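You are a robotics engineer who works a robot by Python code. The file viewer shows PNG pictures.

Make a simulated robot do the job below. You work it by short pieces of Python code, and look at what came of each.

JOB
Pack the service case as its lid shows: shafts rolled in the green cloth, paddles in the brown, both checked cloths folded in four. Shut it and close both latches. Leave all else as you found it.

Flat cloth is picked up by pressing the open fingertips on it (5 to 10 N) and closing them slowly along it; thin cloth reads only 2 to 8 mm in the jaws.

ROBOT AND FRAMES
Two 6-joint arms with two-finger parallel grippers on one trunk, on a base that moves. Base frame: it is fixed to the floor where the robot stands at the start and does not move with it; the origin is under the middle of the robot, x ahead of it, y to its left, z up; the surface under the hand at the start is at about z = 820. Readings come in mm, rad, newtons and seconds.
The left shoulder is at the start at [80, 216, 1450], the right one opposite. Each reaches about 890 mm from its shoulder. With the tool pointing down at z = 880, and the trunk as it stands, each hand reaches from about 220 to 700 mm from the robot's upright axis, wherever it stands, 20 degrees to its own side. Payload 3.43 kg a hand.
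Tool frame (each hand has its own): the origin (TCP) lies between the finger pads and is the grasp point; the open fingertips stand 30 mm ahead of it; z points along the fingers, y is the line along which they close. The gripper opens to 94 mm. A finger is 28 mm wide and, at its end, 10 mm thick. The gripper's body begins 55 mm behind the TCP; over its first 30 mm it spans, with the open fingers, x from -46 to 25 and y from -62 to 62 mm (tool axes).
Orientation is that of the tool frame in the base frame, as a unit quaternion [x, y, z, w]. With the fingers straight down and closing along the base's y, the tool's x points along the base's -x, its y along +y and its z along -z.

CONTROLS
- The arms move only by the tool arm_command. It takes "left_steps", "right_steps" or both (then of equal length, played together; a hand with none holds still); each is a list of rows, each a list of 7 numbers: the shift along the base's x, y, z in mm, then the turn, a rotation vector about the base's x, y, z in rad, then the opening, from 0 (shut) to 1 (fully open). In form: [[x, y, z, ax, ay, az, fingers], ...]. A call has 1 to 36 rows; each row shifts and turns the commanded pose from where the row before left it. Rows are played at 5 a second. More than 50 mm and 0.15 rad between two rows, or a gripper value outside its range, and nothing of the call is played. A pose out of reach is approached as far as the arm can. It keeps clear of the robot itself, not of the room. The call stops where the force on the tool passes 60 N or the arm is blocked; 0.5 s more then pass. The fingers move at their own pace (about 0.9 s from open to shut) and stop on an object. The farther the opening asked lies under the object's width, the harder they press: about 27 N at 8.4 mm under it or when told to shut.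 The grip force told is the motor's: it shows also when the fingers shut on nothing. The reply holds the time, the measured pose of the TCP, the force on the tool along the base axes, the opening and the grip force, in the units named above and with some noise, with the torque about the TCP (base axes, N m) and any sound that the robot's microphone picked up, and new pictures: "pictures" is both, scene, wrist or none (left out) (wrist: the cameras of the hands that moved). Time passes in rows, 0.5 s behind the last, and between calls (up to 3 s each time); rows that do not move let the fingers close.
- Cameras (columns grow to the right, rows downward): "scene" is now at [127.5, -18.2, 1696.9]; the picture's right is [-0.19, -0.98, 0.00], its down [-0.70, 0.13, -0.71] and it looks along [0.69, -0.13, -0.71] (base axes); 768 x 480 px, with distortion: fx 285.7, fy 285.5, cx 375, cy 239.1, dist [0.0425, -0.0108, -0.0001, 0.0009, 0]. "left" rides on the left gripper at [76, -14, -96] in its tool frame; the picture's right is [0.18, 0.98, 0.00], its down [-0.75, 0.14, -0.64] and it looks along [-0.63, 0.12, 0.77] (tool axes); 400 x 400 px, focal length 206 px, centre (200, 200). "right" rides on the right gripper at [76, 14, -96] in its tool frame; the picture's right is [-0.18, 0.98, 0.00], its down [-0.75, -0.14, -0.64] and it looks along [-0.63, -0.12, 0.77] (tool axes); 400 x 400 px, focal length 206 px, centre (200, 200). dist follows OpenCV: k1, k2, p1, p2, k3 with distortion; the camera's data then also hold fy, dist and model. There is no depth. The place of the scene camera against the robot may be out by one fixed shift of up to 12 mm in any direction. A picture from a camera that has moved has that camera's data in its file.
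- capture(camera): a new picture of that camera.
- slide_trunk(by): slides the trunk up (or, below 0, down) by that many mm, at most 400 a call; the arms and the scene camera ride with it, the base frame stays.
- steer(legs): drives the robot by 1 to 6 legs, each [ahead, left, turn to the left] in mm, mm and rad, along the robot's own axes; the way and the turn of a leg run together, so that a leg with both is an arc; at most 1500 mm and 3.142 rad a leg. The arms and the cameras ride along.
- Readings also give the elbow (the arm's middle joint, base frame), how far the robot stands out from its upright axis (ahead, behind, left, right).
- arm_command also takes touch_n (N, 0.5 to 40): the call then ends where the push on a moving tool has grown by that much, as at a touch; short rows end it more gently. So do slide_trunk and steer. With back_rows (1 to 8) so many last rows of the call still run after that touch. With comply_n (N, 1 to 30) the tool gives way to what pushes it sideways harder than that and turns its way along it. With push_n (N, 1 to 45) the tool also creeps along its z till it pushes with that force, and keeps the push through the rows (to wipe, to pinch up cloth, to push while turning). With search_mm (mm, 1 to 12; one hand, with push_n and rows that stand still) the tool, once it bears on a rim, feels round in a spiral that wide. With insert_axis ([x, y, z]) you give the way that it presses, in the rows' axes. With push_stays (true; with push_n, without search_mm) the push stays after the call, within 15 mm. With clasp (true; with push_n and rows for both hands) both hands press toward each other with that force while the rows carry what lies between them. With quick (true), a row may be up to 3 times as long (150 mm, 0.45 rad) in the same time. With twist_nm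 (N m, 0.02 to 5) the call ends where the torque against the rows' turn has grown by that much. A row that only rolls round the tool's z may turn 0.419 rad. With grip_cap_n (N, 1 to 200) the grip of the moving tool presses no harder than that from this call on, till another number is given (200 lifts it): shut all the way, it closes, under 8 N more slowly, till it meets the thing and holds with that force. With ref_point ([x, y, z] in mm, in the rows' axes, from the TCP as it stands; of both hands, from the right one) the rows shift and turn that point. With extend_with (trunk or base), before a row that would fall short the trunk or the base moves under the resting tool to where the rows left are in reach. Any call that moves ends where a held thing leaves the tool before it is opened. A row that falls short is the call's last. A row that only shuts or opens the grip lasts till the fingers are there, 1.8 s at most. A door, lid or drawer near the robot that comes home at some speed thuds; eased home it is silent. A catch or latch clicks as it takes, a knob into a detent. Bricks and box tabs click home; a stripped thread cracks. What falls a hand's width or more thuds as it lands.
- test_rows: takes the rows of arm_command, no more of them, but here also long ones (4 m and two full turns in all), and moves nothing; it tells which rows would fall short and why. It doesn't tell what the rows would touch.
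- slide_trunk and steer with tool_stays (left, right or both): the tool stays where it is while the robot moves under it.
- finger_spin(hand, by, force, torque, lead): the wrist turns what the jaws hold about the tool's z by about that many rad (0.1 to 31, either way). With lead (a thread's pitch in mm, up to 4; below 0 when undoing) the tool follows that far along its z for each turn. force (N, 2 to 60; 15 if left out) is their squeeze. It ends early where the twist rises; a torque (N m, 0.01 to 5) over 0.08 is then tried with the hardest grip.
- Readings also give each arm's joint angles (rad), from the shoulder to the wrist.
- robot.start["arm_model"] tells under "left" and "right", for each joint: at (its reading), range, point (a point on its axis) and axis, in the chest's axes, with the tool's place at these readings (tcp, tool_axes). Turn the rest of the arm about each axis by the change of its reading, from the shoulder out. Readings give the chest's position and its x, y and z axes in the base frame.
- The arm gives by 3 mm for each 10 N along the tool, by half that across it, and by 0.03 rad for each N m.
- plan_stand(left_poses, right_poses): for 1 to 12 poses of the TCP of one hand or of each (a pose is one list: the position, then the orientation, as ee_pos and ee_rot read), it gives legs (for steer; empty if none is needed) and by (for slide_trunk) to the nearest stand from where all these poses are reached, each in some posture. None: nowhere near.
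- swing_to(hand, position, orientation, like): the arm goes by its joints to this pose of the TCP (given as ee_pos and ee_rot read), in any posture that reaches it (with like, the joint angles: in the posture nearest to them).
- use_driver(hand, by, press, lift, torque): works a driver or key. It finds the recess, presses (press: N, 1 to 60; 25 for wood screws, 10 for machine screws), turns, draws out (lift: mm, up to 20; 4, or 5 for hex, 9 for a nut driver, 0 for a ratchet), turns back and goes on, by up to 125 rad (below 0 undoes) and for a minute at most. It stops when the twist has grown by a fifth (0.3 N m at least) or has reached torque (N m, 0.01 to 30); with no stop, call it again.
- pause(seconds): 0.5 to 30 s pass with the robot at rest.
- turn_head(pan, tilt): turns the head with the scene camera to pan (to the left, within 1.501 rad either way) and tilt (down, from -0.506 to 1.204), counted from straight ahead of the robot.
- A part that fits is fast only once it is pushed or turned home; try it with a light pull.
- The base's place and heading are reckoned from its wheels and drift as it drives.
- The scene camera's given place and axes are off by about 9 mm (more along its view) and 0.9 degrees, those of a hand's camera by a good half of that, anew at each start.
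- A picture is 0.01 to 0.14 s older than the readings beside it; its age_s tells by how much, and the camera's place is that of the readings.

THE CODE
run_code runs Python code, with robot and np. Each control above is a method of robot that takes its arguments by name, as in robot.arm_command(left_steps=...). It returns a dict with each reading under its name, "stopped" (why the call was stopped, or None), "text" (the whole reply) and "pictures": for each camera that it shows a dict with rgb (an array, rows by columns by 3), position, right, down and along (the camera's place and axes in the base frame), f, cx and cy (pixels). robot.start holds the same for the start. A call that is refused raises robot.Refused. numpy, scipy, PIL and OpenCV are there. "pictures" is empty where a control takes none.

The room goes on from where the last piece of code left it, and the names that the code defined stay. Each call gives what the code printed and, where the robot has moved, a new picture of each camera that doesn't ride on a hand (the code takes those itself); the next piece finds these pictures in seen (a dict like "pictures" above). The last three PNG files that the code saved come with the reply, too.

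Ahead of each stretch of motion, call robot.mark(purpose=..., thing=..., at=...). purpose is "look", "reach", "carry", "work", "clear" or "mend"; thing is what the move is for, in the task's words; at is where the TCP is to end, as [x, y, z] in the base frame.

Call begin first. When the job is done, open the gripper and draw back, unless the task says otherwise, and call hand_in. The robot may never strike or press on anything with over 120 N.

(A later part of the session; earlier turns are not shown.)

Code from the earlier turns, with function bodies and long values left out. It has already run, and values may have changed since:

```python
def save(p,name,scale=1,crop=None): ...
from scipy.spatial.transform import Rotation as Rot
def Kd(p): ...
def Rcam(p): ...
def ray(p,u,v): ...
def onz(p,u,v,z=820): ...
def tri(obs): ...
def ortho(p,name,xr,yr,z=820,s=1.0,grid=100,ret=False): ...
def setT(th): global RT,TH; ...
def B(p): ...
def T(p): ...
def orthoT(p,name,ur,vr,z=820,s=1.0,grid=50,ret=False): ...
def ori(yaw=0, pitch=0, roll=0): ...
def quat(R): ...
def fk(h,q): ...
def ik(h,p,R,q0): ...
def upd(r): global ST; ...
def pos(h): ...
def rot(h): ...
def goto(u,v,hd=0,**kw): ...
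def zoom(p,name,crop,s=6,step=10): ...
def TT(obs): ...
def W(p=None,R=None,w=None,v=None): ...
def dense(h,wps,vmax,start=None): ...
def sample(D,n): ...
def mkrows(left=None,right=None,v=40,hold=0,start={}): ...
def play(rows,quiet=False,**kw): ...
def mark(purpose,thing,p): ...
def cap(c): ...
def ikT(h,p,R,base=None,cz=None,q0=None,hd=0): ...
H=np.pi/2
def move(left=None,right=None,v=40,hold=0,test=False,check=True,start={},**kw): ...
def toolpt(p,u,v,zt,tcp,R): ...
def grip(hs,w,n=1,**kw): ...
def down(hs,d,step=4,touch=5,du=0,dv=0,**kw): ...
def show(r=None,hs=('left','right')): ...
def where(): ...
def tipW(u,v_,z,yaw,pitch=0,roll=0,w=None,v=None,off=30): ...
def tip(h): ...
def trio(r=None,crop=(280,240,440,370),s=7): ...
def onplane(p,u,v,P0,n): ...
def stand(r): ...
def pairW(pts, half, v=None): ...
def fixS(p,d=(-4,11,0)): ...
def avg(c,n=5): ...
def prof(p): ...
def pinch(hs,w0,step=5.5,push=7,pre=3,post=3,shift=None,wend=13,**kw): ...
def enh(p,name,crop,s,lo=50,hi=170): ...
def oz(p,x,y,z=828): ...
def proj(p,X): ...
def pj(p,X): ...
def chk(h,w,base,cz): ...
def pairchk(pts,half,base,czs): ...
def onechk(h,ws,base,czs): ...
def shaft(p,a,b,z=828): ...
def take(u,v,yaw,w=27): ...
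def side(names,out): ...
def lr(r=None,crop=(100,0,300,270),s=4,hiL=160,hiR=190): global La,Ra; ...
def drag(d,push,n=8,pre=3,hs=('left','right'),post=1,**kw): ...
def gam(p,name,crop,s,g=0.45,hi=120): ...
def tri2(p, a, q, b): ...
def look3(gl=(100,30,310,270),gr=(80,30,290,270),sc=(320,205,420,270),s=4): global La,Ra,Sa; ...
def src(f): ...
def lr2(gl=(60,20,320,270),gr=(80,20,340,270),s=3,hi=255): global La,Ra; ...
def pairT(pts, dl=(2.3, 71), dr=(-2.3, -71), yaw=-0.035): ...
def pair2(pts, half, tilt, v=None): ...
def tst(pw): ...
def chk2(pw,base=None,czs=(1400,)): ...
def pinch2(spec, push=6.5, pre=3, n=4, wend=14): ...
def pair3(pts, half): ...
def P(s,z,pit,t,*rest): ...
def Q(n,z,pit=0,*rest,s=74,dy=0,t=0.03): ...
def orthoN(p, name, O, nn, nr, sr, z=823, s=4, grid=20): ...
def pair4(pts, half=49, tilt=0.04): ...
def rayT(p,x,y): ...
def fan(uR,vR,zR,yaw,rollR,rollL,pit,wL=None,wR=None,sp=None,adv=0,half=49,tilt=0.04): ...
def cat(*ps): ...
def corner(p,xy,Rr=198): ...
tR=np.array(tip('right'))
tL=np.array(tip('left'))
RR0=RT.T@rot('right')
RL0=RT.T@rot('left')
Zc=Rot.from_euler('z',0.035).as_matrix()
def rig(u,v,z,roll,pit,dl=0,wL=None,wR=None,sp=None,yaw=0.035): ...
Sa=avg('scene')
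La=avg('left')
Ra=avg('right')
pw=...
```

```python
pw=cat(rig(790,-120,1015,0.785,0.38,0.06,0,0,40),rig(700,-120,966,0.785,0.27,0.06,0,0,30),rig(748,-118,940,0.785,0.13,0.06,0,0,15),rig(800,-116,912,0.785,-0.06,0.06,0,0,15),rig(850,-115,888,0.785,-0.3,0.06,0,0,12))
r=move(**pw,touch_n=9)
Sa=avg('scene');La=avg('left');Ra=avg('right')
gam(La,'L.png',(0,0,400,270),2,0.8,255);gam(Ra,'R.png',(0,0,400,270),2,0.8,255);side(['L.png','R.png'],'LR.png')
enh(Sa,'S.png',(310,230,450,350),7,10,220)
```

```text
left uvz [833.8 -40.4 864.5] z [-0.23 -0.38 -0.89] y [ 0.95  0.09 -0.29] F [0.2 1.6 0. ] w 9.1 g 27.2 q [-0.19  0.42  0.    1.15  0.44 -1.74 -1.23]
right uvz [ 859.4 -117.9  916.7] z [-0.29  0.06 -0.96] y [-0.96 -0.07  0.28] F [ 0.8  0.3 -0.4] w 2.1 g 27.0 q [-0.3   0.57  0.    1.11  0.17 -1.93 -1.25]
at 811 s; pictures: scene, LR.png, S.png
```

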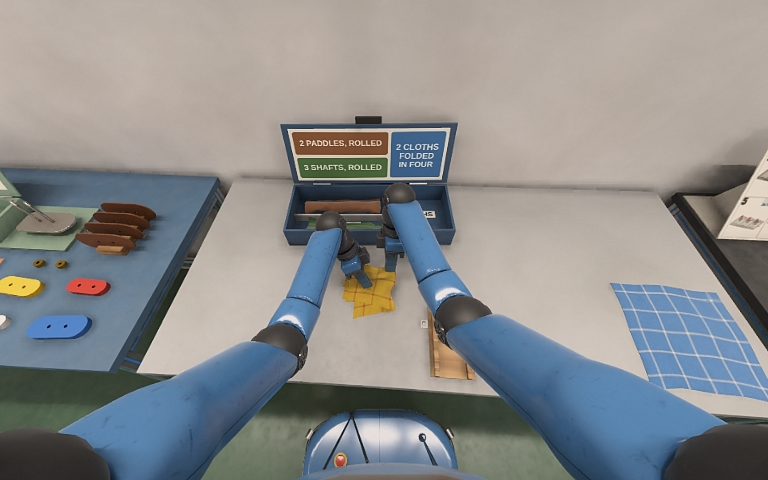

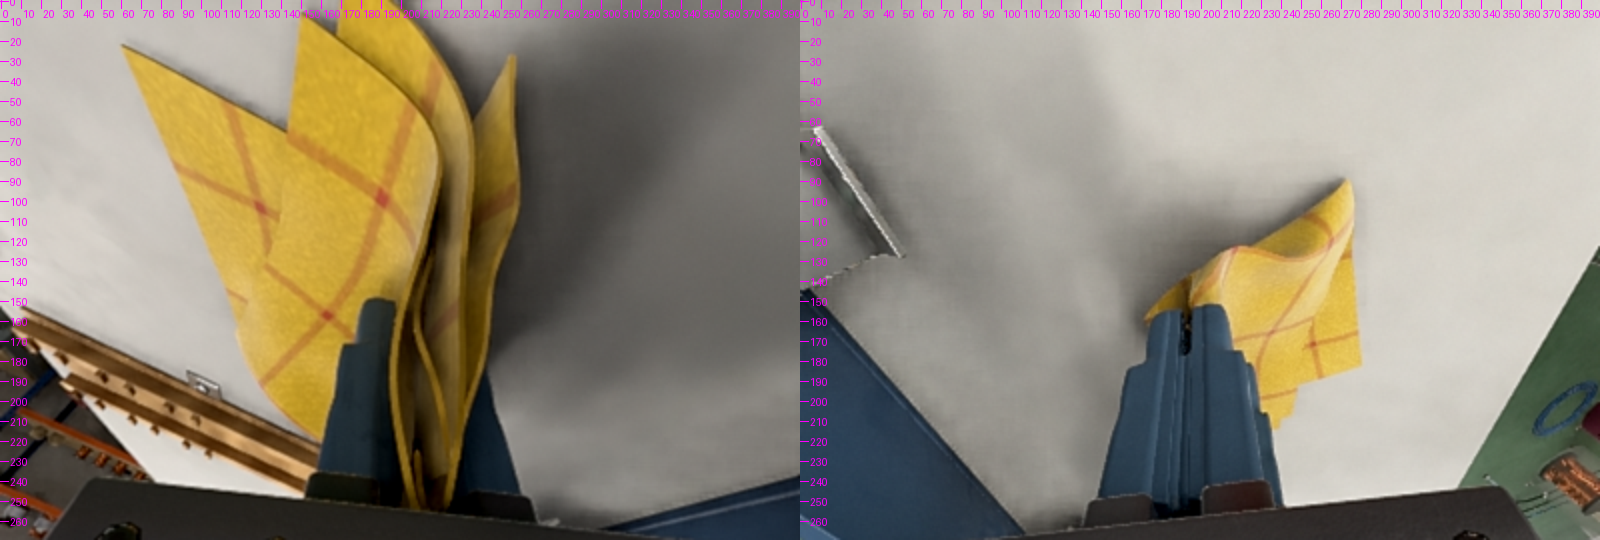

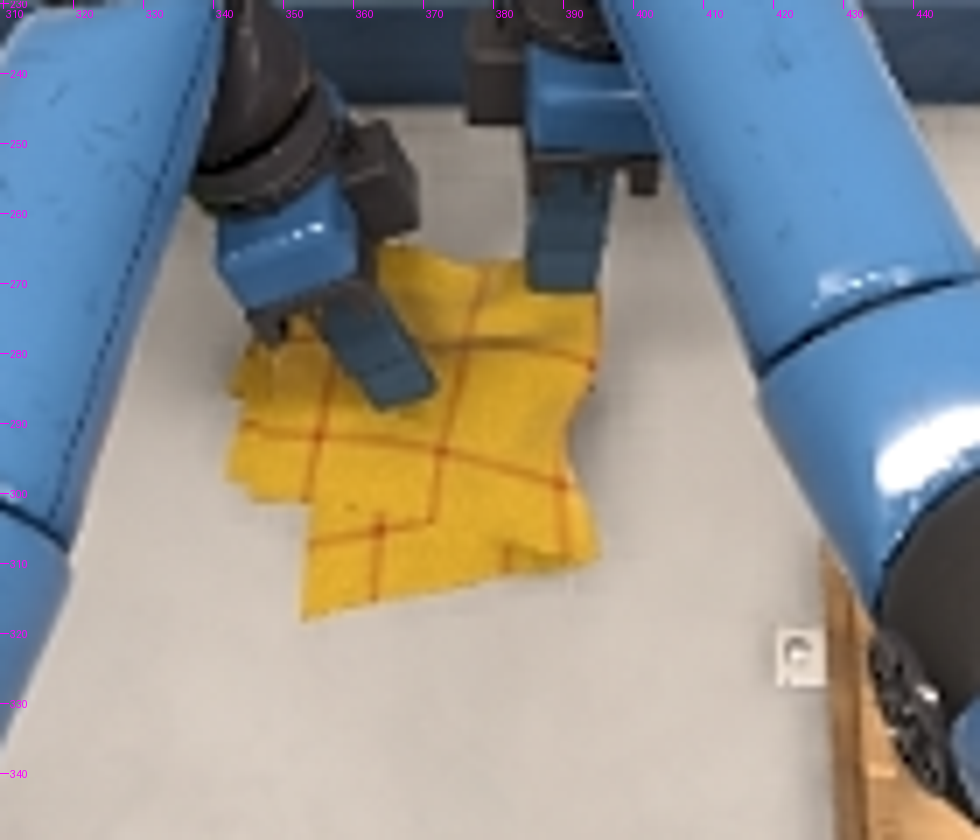

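```python
RL=rot('left');pL=np.array(pos('left'))
zl=(RT.T@RL)[:,2]
left=[W(pL+[3,0,1],RL,44,1.5),W(pL-45*zl+[18,0,0],RL,50,18),W(pL-95*zl+[25,5,0],RL,50,22),tipW(800,60,935,-H,0.2,0,w=20,v=25),tipW(780,110,930,-H,0.2,0,w=0,v=22)]
pR=np.array(pos('right'));RRr=rot('right')
right=[W(pR+[2,0,0],RRr,0,1),W(pR+[14,0,-8],RRr,0,7),tipW(890,-114,850,H+0.035,-0.1,0,w=0,v=14),tipW(903,-114,829,H+0.035,0.05,0,w=0,v=8),tipW(905,-114,829,H+0.035,0.05,0,w=0,v=1)]
mark('mend','checked cloths',(903,-114,859))
r=move(left=left,right=right,touch_n=9)
Sa=avg('scene');La=avg('left');Ra=avg('right')
gam(La,'L.png',(0,0,400,270),2,0.8,255);gam(Ra,'R.png',(0,0,400,270),2,0.8,255);side(['L.png','R.png'],'LR.png')
enh(Sa,'S.png',(310,230,450,350),7,10,220)
```

```text
STOPPED: stopped in row 13 (right hand): the force on the tool changed by as much as was asked; the commanded pose now lies on the row's line, as far along as the tool g
left uvz [804.5  49.8 963.3] z [ 0.13 -0.06 -0.99] y [0.99 0.03 0.12] F [-0.1  0.9 -0.3] w 19.2 g 0.1 q [-0.18  0.17  0.    1.89  0.04 -1.93 -1.39]
right uvz [ 901.4 -112.5  865.5] z [ 0.02 -0.   -1.  ] y [-1.   -0.03 -0.02] F [-1.  -0.7  3.7] w 2.1 g 26.9 q [-0.35  0.53  0.    1.04 -0.01 -1.55 -1.22]
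at 820 s; pictures: scene, LR.png, S.png
```

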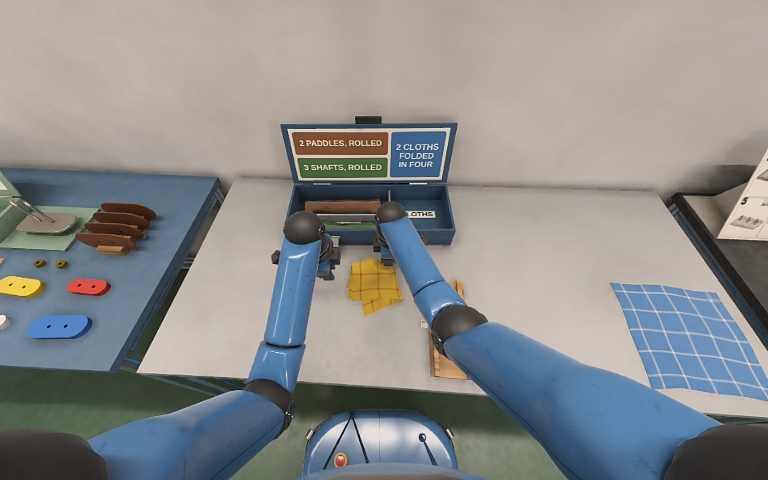

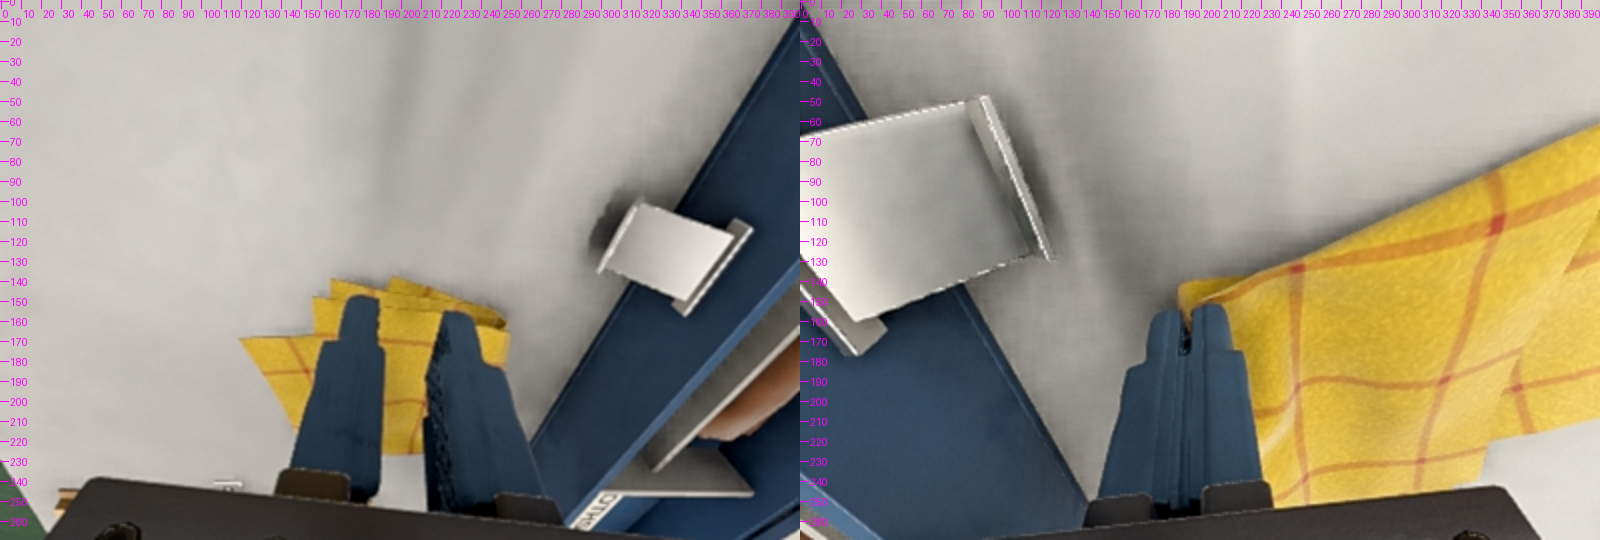

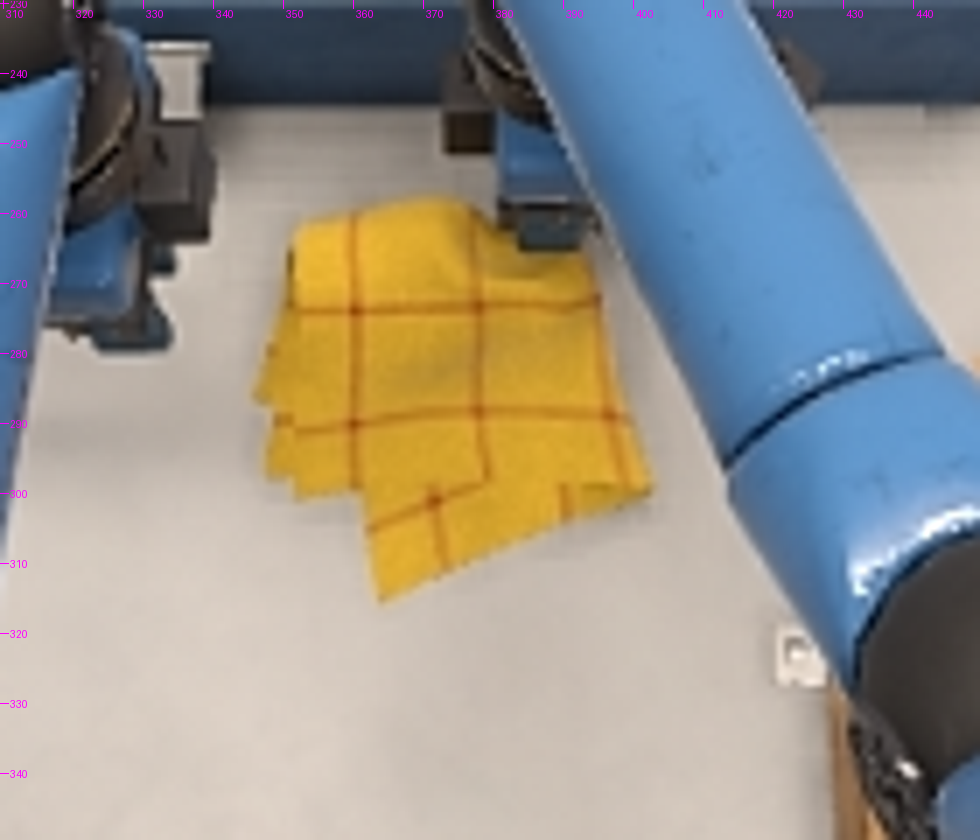

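```python
pR=np.array(pos('right'));RRr=rot('right')
mark('mend','checked cloths',(775,-185,940))
r=move(right=[W(pR+[2,0,1],RRr,18,1),W(pR+[5,-3,25],RRr,20,12),tipW(850,-150,900,H+0.15,0.1,0,w=24,v=30),tipW(775,-185,910,H+0.3,0.15,0,w=30,v=30)],touch_n=12)
Sa=avg('scene',10);La=avg('left');Ra=avg('right')
orthoT(fixS(Sa),'S.png',(690,930),(-190,50),826,4,20)
gam(La,'L.png',(0,0,400,270),2,0.8,255);gam(Ra,'R.png',(0,0,400,270),2,0.8,255);side(['L.png','R.png'],'LR.png')
```

```text
right uvz [ 770.6 -185.6  938. ] z [ 0.15  0.   -0.99] y [-0.94 -0.3  -0.15] F [ 0.2  0.4 -1.7] w 30.4 g 0.1 q [-0.32  0.05  0.    1.95 -0.05 -1.86 -1.53]
at 829 s; pictures: scene, S.png, LR.png
```

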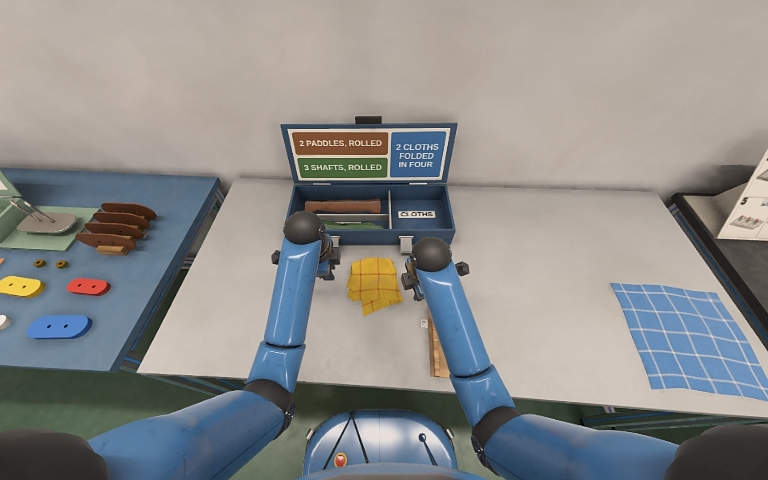

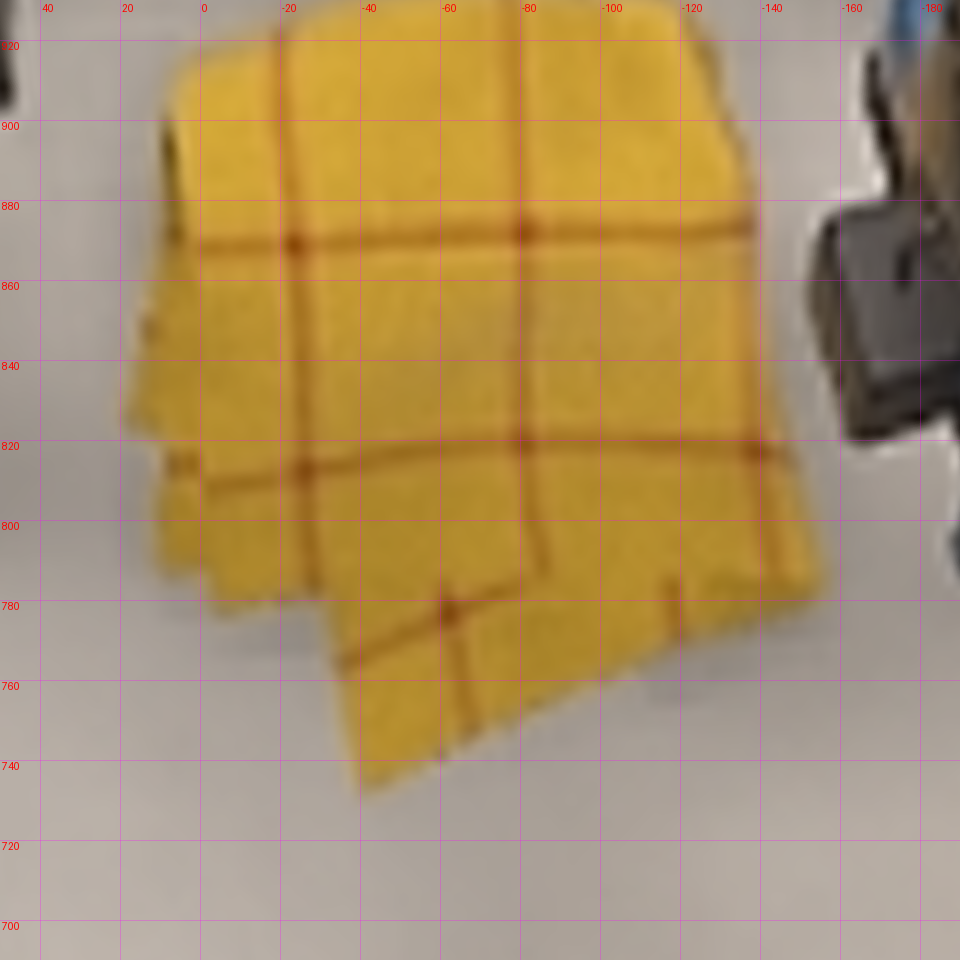

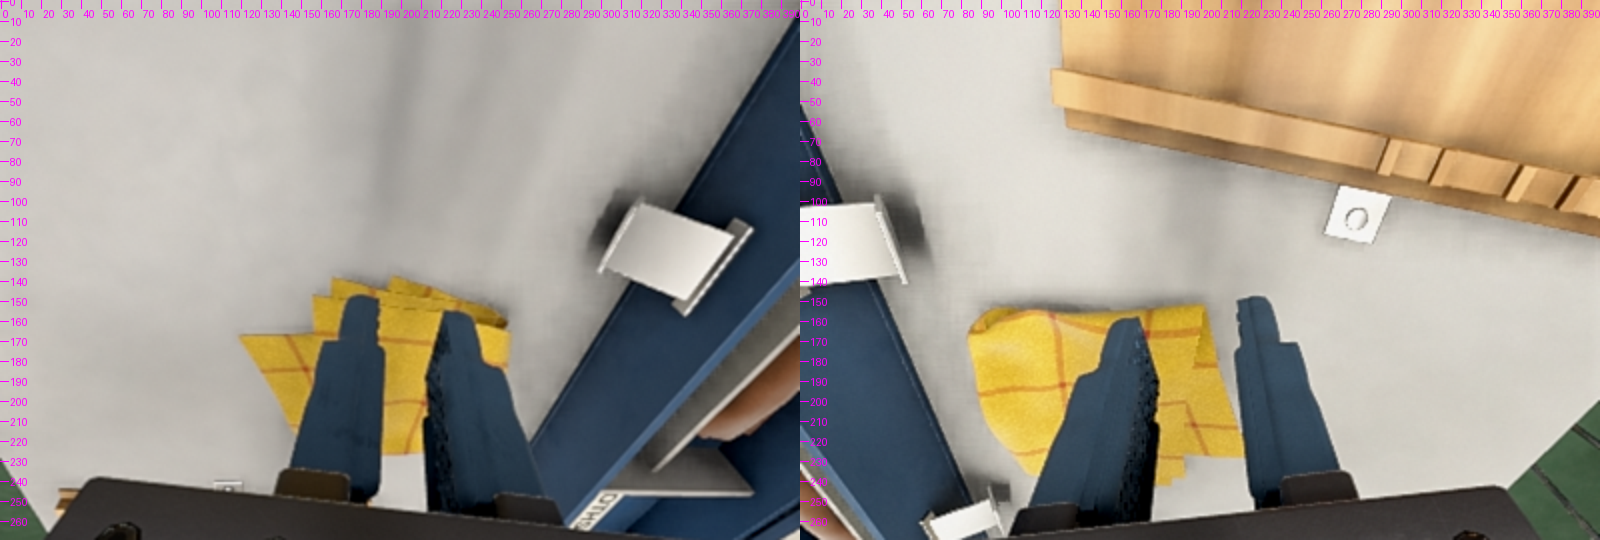

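```python
mark('mend','checked cloths',(803,-45,856))
r=move(left=[tipW(803,-35,880,-H,0.08,0,w=0,v=35),tipW(803,-45,842,-H,0.0,0,w=0,v=20)])
r=down('left',22,step=4,touch=5)
mark('mend','checked cloths',(765,-78,855))
n=8
rows=[[0,0,0,0,0,0,0]]*2+[list(map(float,B([-38/n,-32/n,0])))+[0,0,0.30/n,0]]*n+[[0,0,0,0,0,0,0]]
r=play({'left_steps':rows},push_n=4.5)
Sa=avg('scene',10);La=avg('left');Ra=avg('right')
orthoT(fixS(Sa),'S.png',(690,930),(-190,50),826,4,20)
gam(La,'L.png',(0,0,400,270),2,0.8,255);gam(Ra,'R.png',(0,0,400,270),2,0.8,255);side(['L.png','R.png'],'LR.png')
```

```text
left uvz [803.3 -44.8 872.5] z [ 0.  0. -1.] y [ 1. -0.  0.] F [1.  0.8 0.1] w 0.0 g 19.9 q [-0.41  0.26  0.    1.49 -0.   -1.75 -1.2 ]
STOPPED: stopped in row 6 (left hand): the force on the tool changed by as much as was asked; the commanded pose now lies on the row's line, as far along as the tool got
left uvz [803.7 -45.2 854.6] z [-0.  0. -1.] y [ 1. -0. -0.] F [-1.9 -0.4  4.3] w 0.0 g 19.9 q [-0.41  0.26  0.    1.44 -0.   -1.69 -1.2 ]
left uvz [765.9 -76.8 854.3] z [-0.  0. -1.] y [ 0.96  0.29 -0.  ] F [1.8 2.5 4.5] w 0.0 g 20.7 q [-0.51  0.19  0.    1.52 -0.   -1.71 -0.8 ]
at 835 s; pictures: scene, S.png, LR.png
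```

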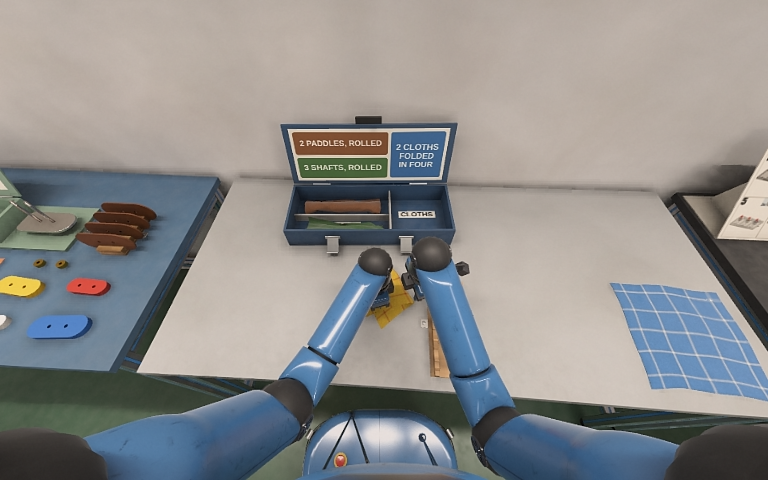

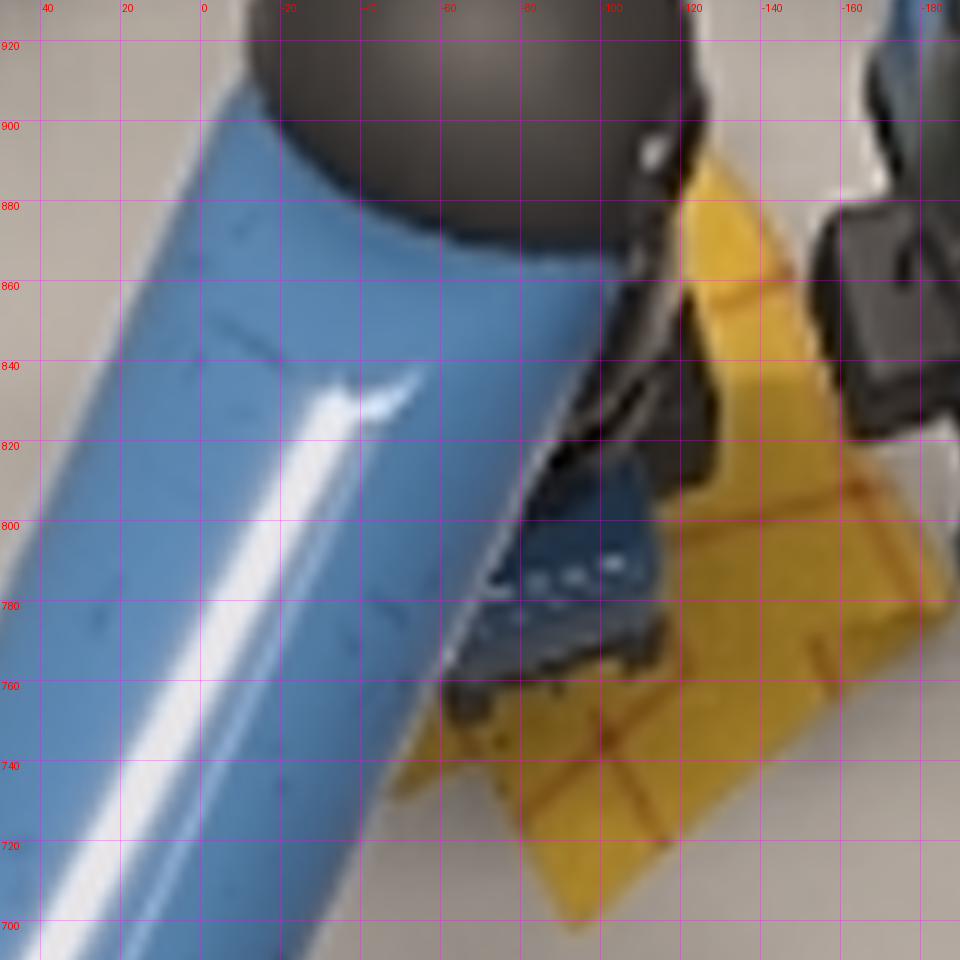

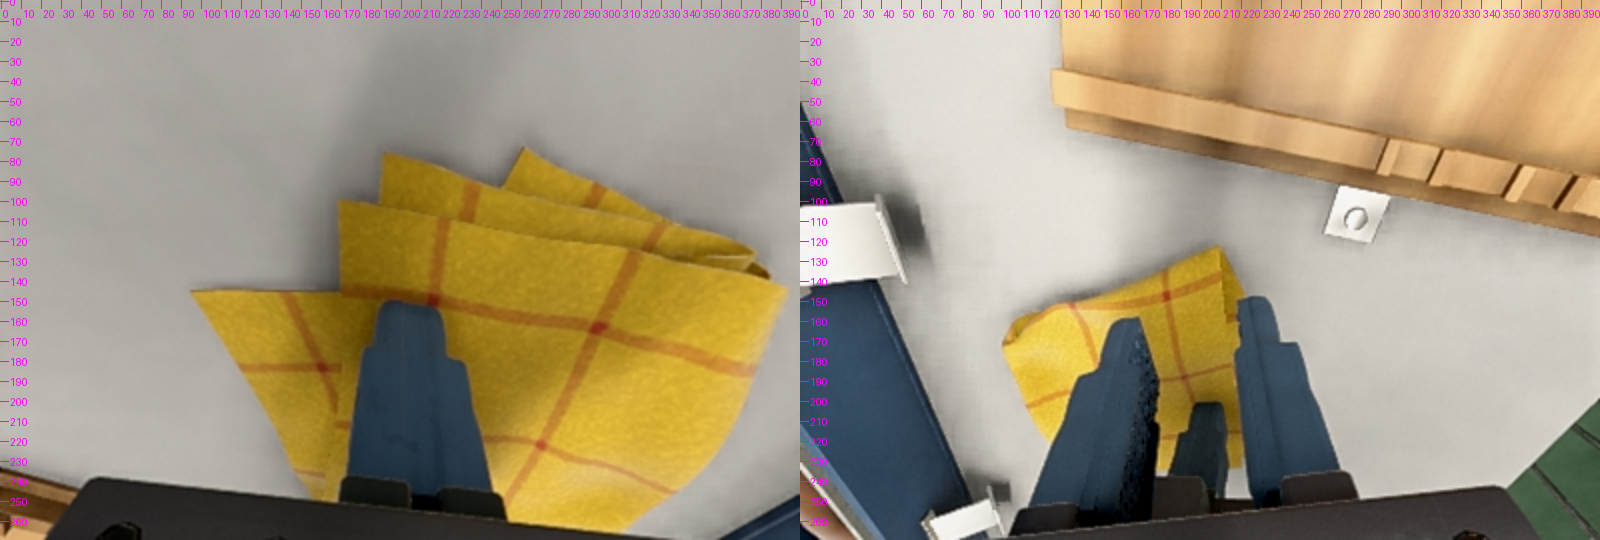

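```python
mark('mend','checked cloths',(772,-70,855))
r=move(left=[tipW(768,-75,834,-H+0.32,0.0,0,w=10,v=8),tipW(773,-69,834,-H+0.34,0.0,0,w=31,v=5)],hold=1)
r=down('left',12,step=3,touch=5)
r=pinch2({'left':(31,(0,0))},push=6)
La=avg('left')
gam(La,'L.png',(60,40,400,270),3,0.8,255)
```

```text
left uvz [772.6 -69.1 862. ] z [-0.  0. -1.] y [ 0.94  0.33 -0.  ] F [-0.5 -1.   1.4] w 30.8 g 0.2 q [-0.49  0.2   0.    1.53 -0.   -1.73 -0.78]
STOPPED: stopped in row 4 (left hand): the force on the tool changed by as much as was asked; the commanded pose now lies on the row's line, as far along as the tool got
left uvz [773.3 -69.6 854.8] z [-0.  0. -1.] y [ 0.94  0.33 -0.  ] F [-1.5  2.5  2.2] w 30.8 g 0.0 q [-0.49  0.2   0.    1.51 -0.   -1.71 -0.78]
left uvz [773.  -69.5 854.4] z [ 0.01  0.   -1.  ] y [0.94 0.33 0.01] F [2.4 0.5 4.2] w 5.2 g 3.1 q [-0.49  0.2   0.    1.51 -0.   -1.7  -0.78]
at 846 s; pictures: scene, L.png
```

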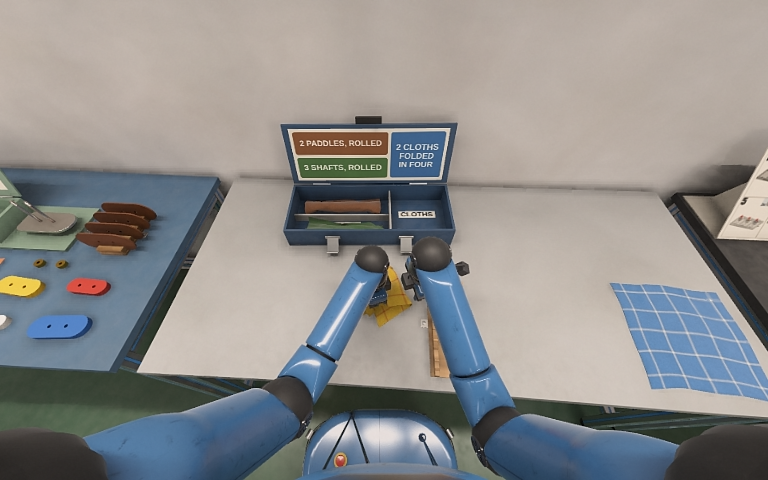

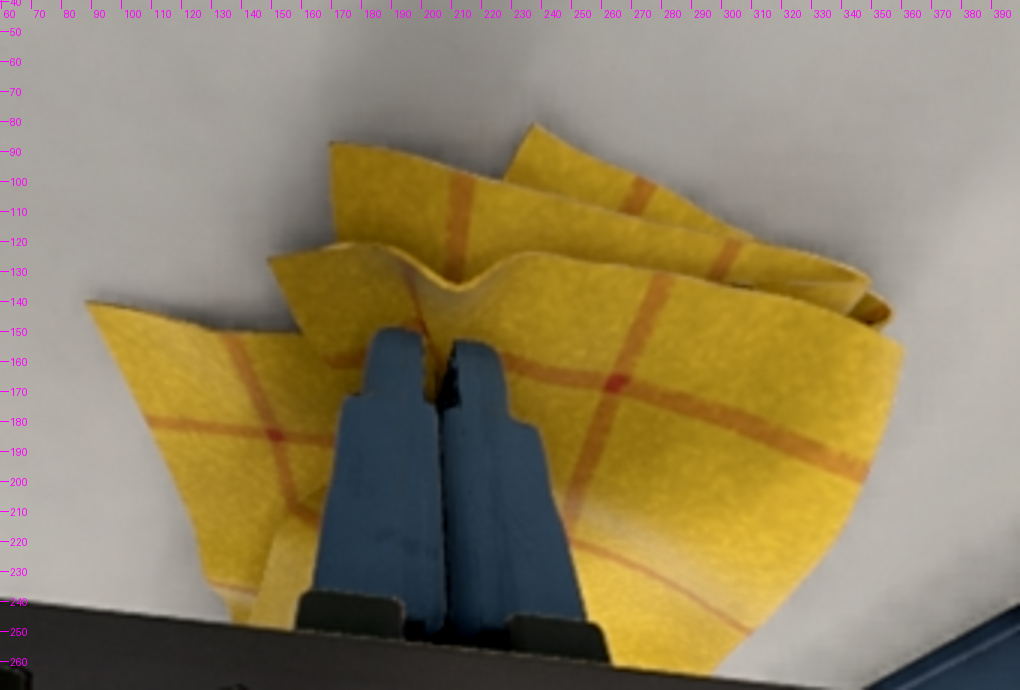

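```python
a=oz(La,206,161,826);b=oz(La,152,185,824);c=oz(La,89,140,823);d=oz(La,137,150,823);print(a,b,c,d,tip('left'))
t0=np.array(tip('left'))
off=t0[:2]-a[:2]; th=0.36; R2=np.array([[np.cos(th),-np.sin(th)],[np.sin(th),np.cos(th)]])
tg=b[:2]+R2@off; print(off,tg)
mark('mend','checked cloths',(tg[0],tg[1],862))
mid=(t0[:2]+tg)/2
r=move(left=[tipW(t0[0],t0[1],834,-H+0.34,0,0,w=0,v=5),tipW(mid[0],mid[1],843,-H+0.34+th/2,0,0,w=0,v=8),tipW(tg[0],tg[1],833,-H+0.34+th,0,0,w=0,v=8)],touch_n=9)
La=avg('left');Ra=avg('right');Sa=avg('scene')
gam(La,'L.png',(60,20,400,270),3,0.8,255);gam(Ra,'R.png',(80,80,280,270),4,0.8,255);side(['L.png','R.png'],'LR.png')
orthoT(fixS(Sa),'S.png',(670,910),(-220,20),826,3,20)
```

```text
[772.7 -60.6 826. ] [748.5 -99.4 824. ] [699.8 -86.7 823. ] [729.1 -78.  823. ] [773.19312355 -69.46126924 824.40047959]
[ 0.49312355 -8.86126924] [ 752.08310959 -107.51951902]
TEST: left hand would fall short: row 7, 8, 9 (row 7: the arm would meet the other arm; short by 5.0 mm and 0.035 rad; the last pose is in reach with the trunk moved by 100.0 mm; with extend_with the robot looks for a place from which the rows are in reach)
Traceback (most recent call last):
  File "code249", line 7, in <module>
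    r=move(left=[tipW(t0[0],t0[1],834,-H+0.34,0,0,w=0,v=5),tipW(mid[0],mid[1],843,-H+0.34+th/2,0,0,w=0,v=8),tipW(tg[0],tg[1],833,-H+0.34+th,0,0,w=0,v=8)],touch_n=9)
  File "code8", line 8, in move
    print('TEST:',t['text']); raise RuntimeError('rows fall short')
                              ^^^^^^^^^^^^^^^^^^^^^^^^^^^^^^^^^^^^^
RuntimeError: rows fall short
at 846 s; pictures: scene
```

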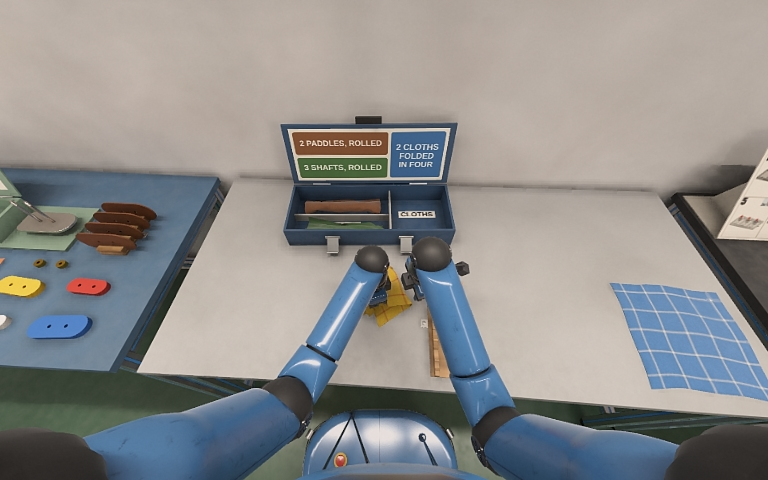

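```python
left=[tipW(t0[0],t0[1],834,-H+0.34,0,0,w=0,v=5),tipW(mid[0],mid[1],843,-H+0.34+th/2,0,0,w=0,v=8),tipW(tg[0],tg[1],833,-H+0.34+th,0,0,w=0,v=8)]
right=[tipW(795,-192,905,H+0.5,0.1,0,w=36,v=8),tipW(815,-198,895,H+0.7,0.05,0,w=40,v=6),tipW(816,-199,894,H+0.7,0.05,0,w=40,v=1)]
r=move(left=left,right=right,touch_n=9)
La=avg('left');Ra=avg('right');Sa=avg('scene')
gam(La,'L.png',(60,20,400,270),3,0.8,255);gam(Ra,'R.png',(80,80,280,270),4,0.8,255);side(['L.png','R.png'],'LR.png')
orthoT(fixS(Sa),'S.png',(670,910),(-220,20),826,3,20)
```

```text
left uvz [ 752.4 -107.2  860.3] z [-0.01 -0.   -1.  ] y [ 0.76  0.65 -0.  ] F [-1.7 -0.3  2.4] w 2.1 g 27.2 q [-0.58  0.2   0.    1.52  0.   -1.73 -0.32]
right uvz [ 814.7 -199.5  924.2] z [ 0.05  0.01 -1.  ] y [-0.77 -0.64 -0.04] F [-0.5 -0.3 -0.3] w 38.1 g 0.0 q [-0.24  0.2   0.    1.73 -0.01 -1.88 -2.  ]
at 849 s; pictures: scene, LR.png, S.png
```

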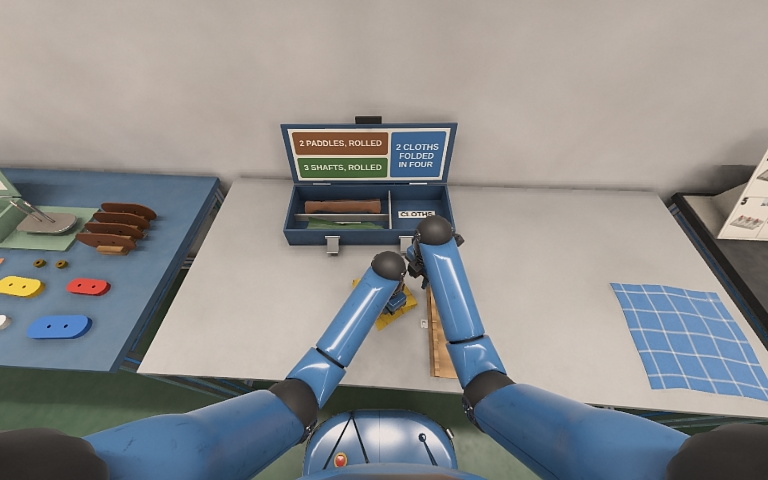

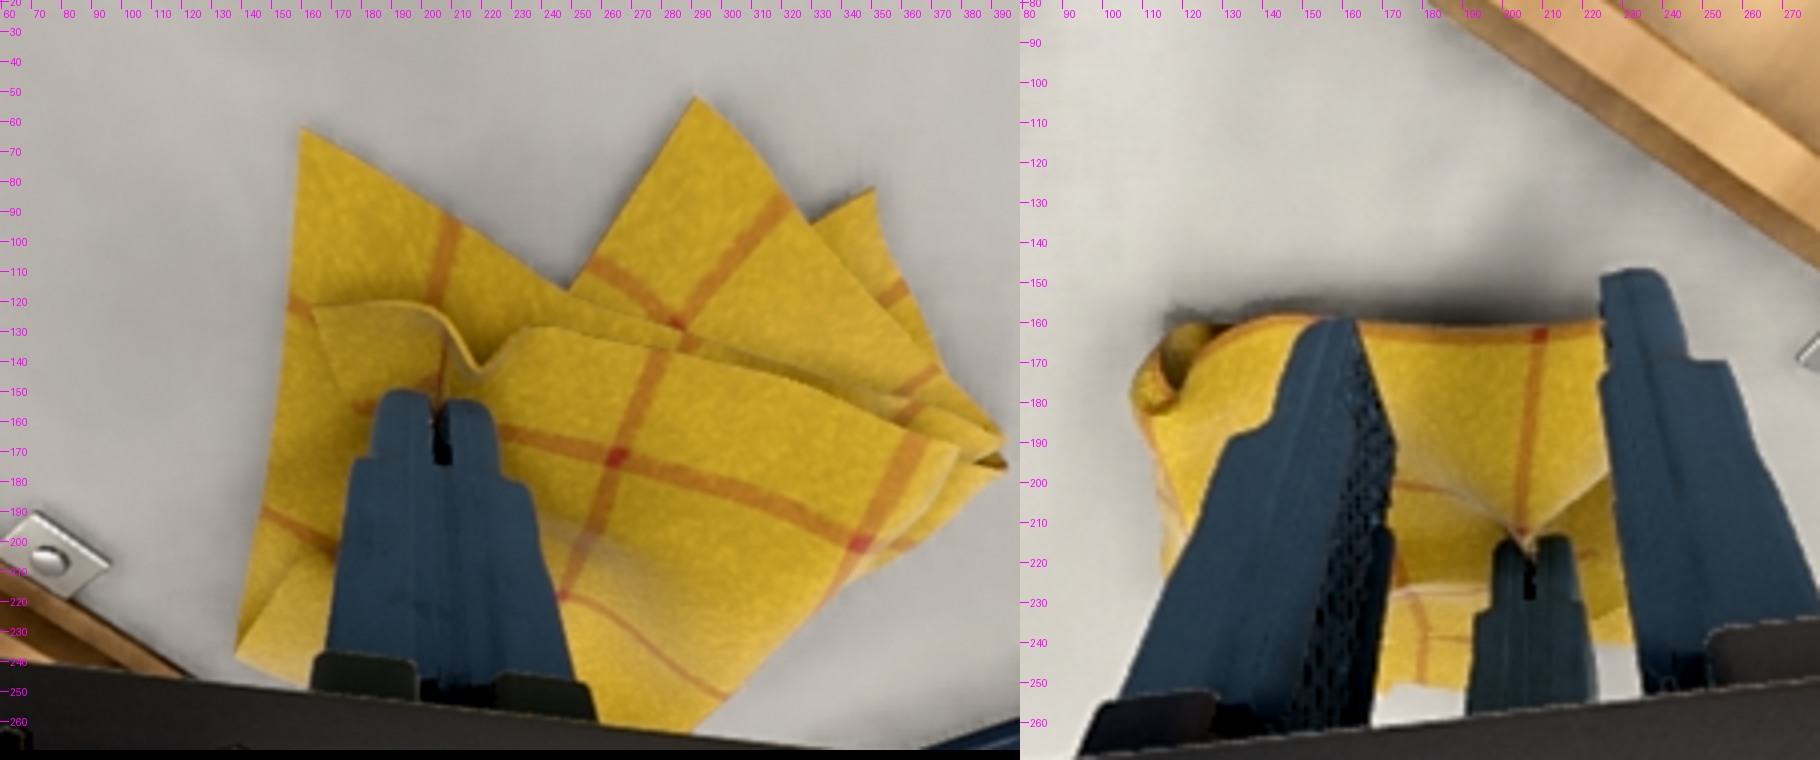

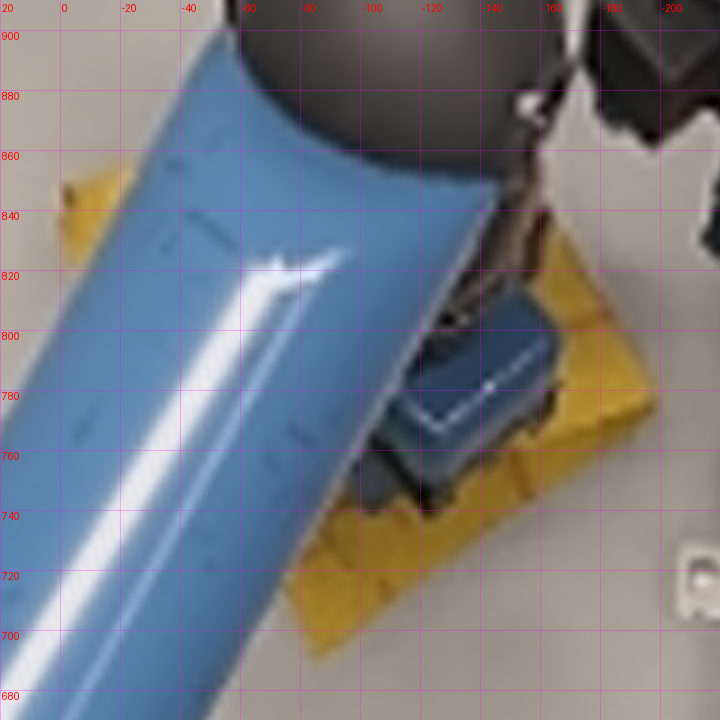

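```python
print(oz(La,160,62,823),oz(La,155,122,823),oz(La,210,93,823),oz(La,147,190,823),oz(La,178,156,830),oz(La,278,140,828),oz(La,287,132,825))
t0=np.array(tip('left'));tg=t0[:2]+[-7,11]
r=move(left=[tipW(tg[0],tg[1],826,-H+0.6,0,0,w=0,v=6),tipW(tg[0],tg[1],825.5,-H+0.6,0,0,w=14,v=0.4),tipW(tg[0]-3,tg[1]-2,826,-H+0.6,0,0,w=30,v=1.5),tipW(tg[0]-14,tg[1]+2,850,-H+0.6,0.05,0,w=40,v=12)],touch_n=9)
La=avg('left');Ra=avg('right');Sa=avg('scene')
gam(La,'L.png',(60,20,400,270),3,0.8,255);gam(Ra,'R.png',(80,80,280,270),4,0.8,255);side(['L.png','R.png'],'LR.png')
orthoT(fixS(Sa),'S.png',(670,910),(-220,20),826,3,20)
```

```text
[688.9 -84.1 823. ] [ 709.4 -110.1  823. ] [718.3 -72.2 823. ] [ 743.  -155.8  823. ] [ 734.2 -112.2  830. ] [767.7 -54.  828. ] [768.1 -47.  825. ]
left uvz [729.3 -94.2 879.6] z [ 0.05 -0.   -1.  ] y [0.82 0.57 0.04] F [-1.4  1.3 -0.8] w 40.6 g 0.1 q [-0.6   0.11  0.    1.7  -0.02 -1.77 -0.4 ]
at 853 s; pictures: scene, LR.png, S.png
```

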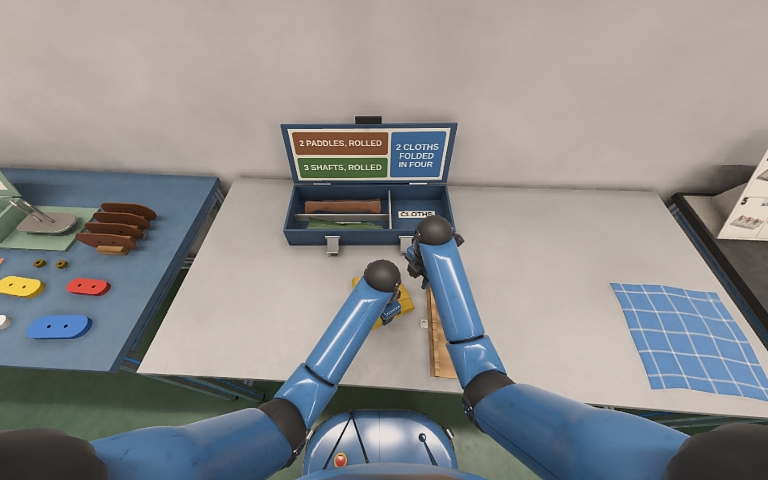

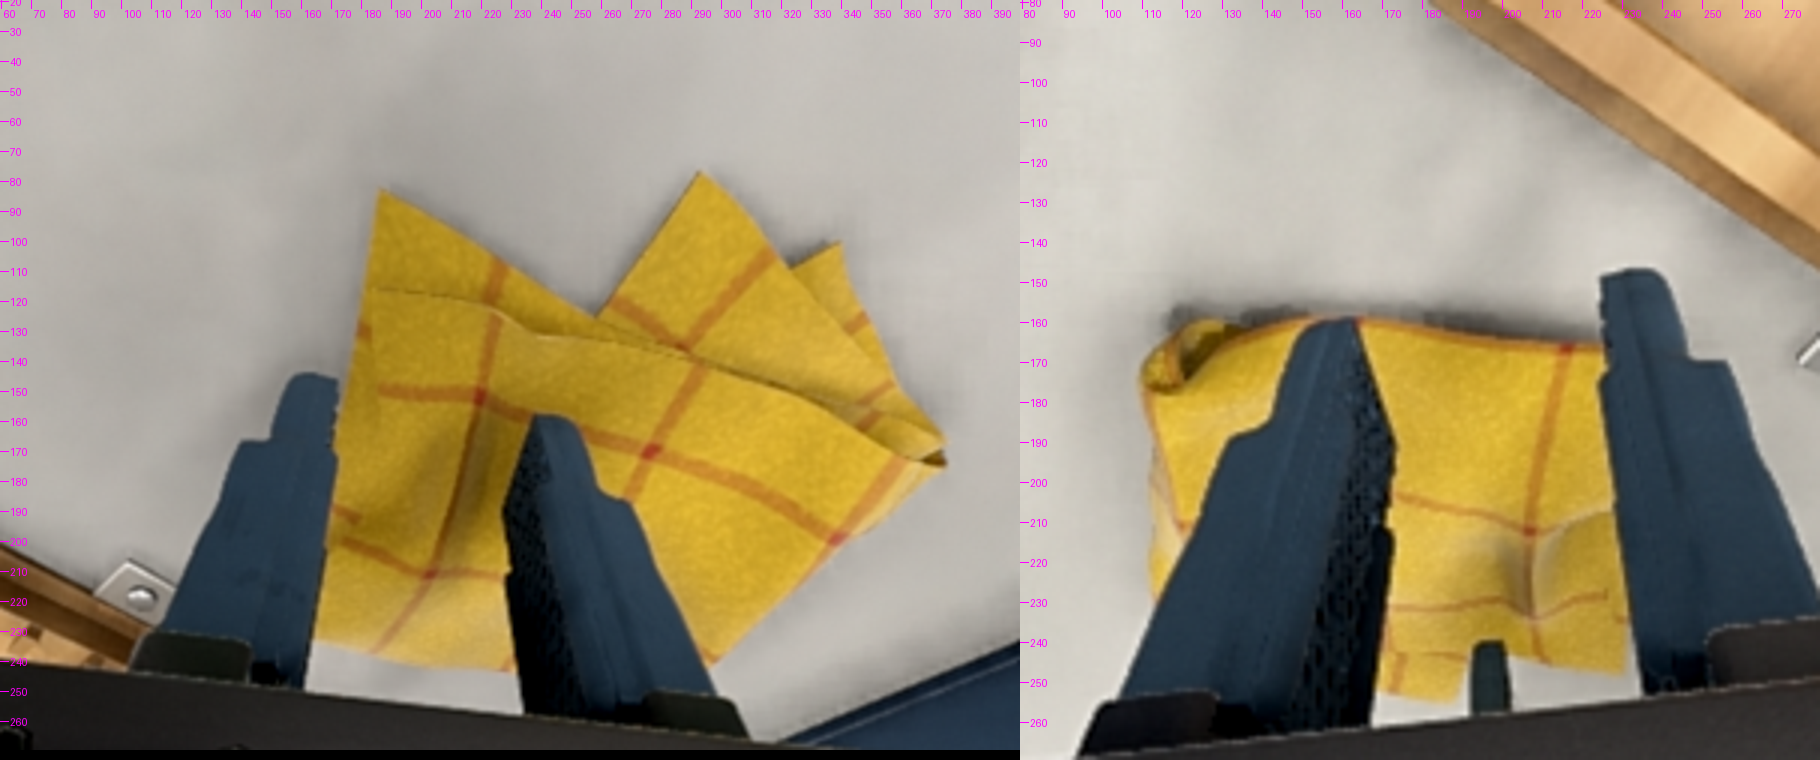

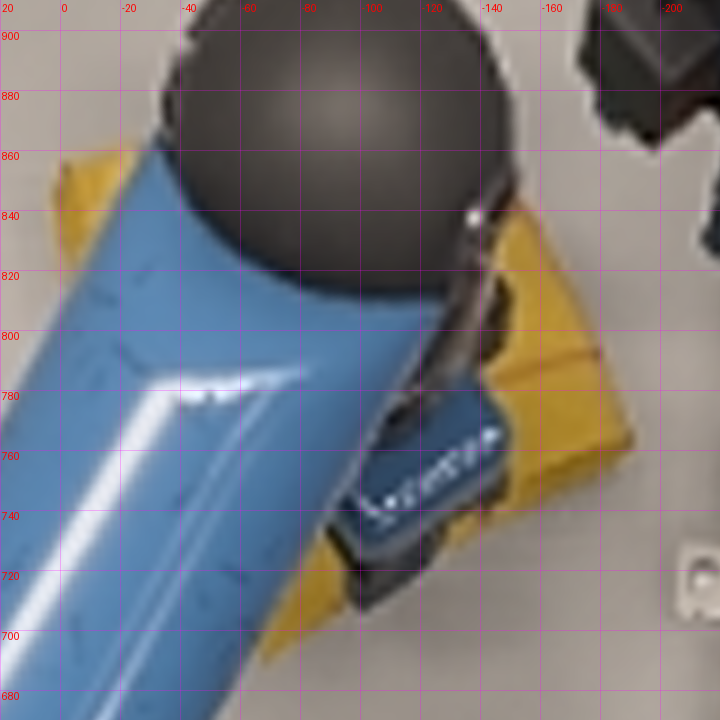

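```python
for nm,xy,z in[('cornerIn',(187,83),822),('116',(177,130),822),('58',(168,188),822),('end',(162,231),824),('top',(185,116),827),('farC',(293,77),823),('farE',(258,125),823)]: print(nm,oz(La,*xy,z))
O=np.array([689.,-66.]); p2=0.53; nn=np.array([np.cos(p2),np.sin(p2)]); ee=np.array([nn[1],-nn[0]])
orthoN(La,'L.png',O,nn,(-30,160),(-60,180),823,4,20)
orthoN(Ra,'R.png',O,nn,(-30,160),(-60,180),825,4,20)
```

```text
cornerIn [690.2 -65.  822. ]
116 [706.4 -93.5 822. ]
58 [ 737.1 -141.6  822. ]
end [ 770.6 -192.5  824. ]
top [702.5 -80.2 827. ]
farC [736.3 -13.9 823. ]
farE [746.6 -47.9 823. ]
at 853 s; pictures: L.png, R.png
```

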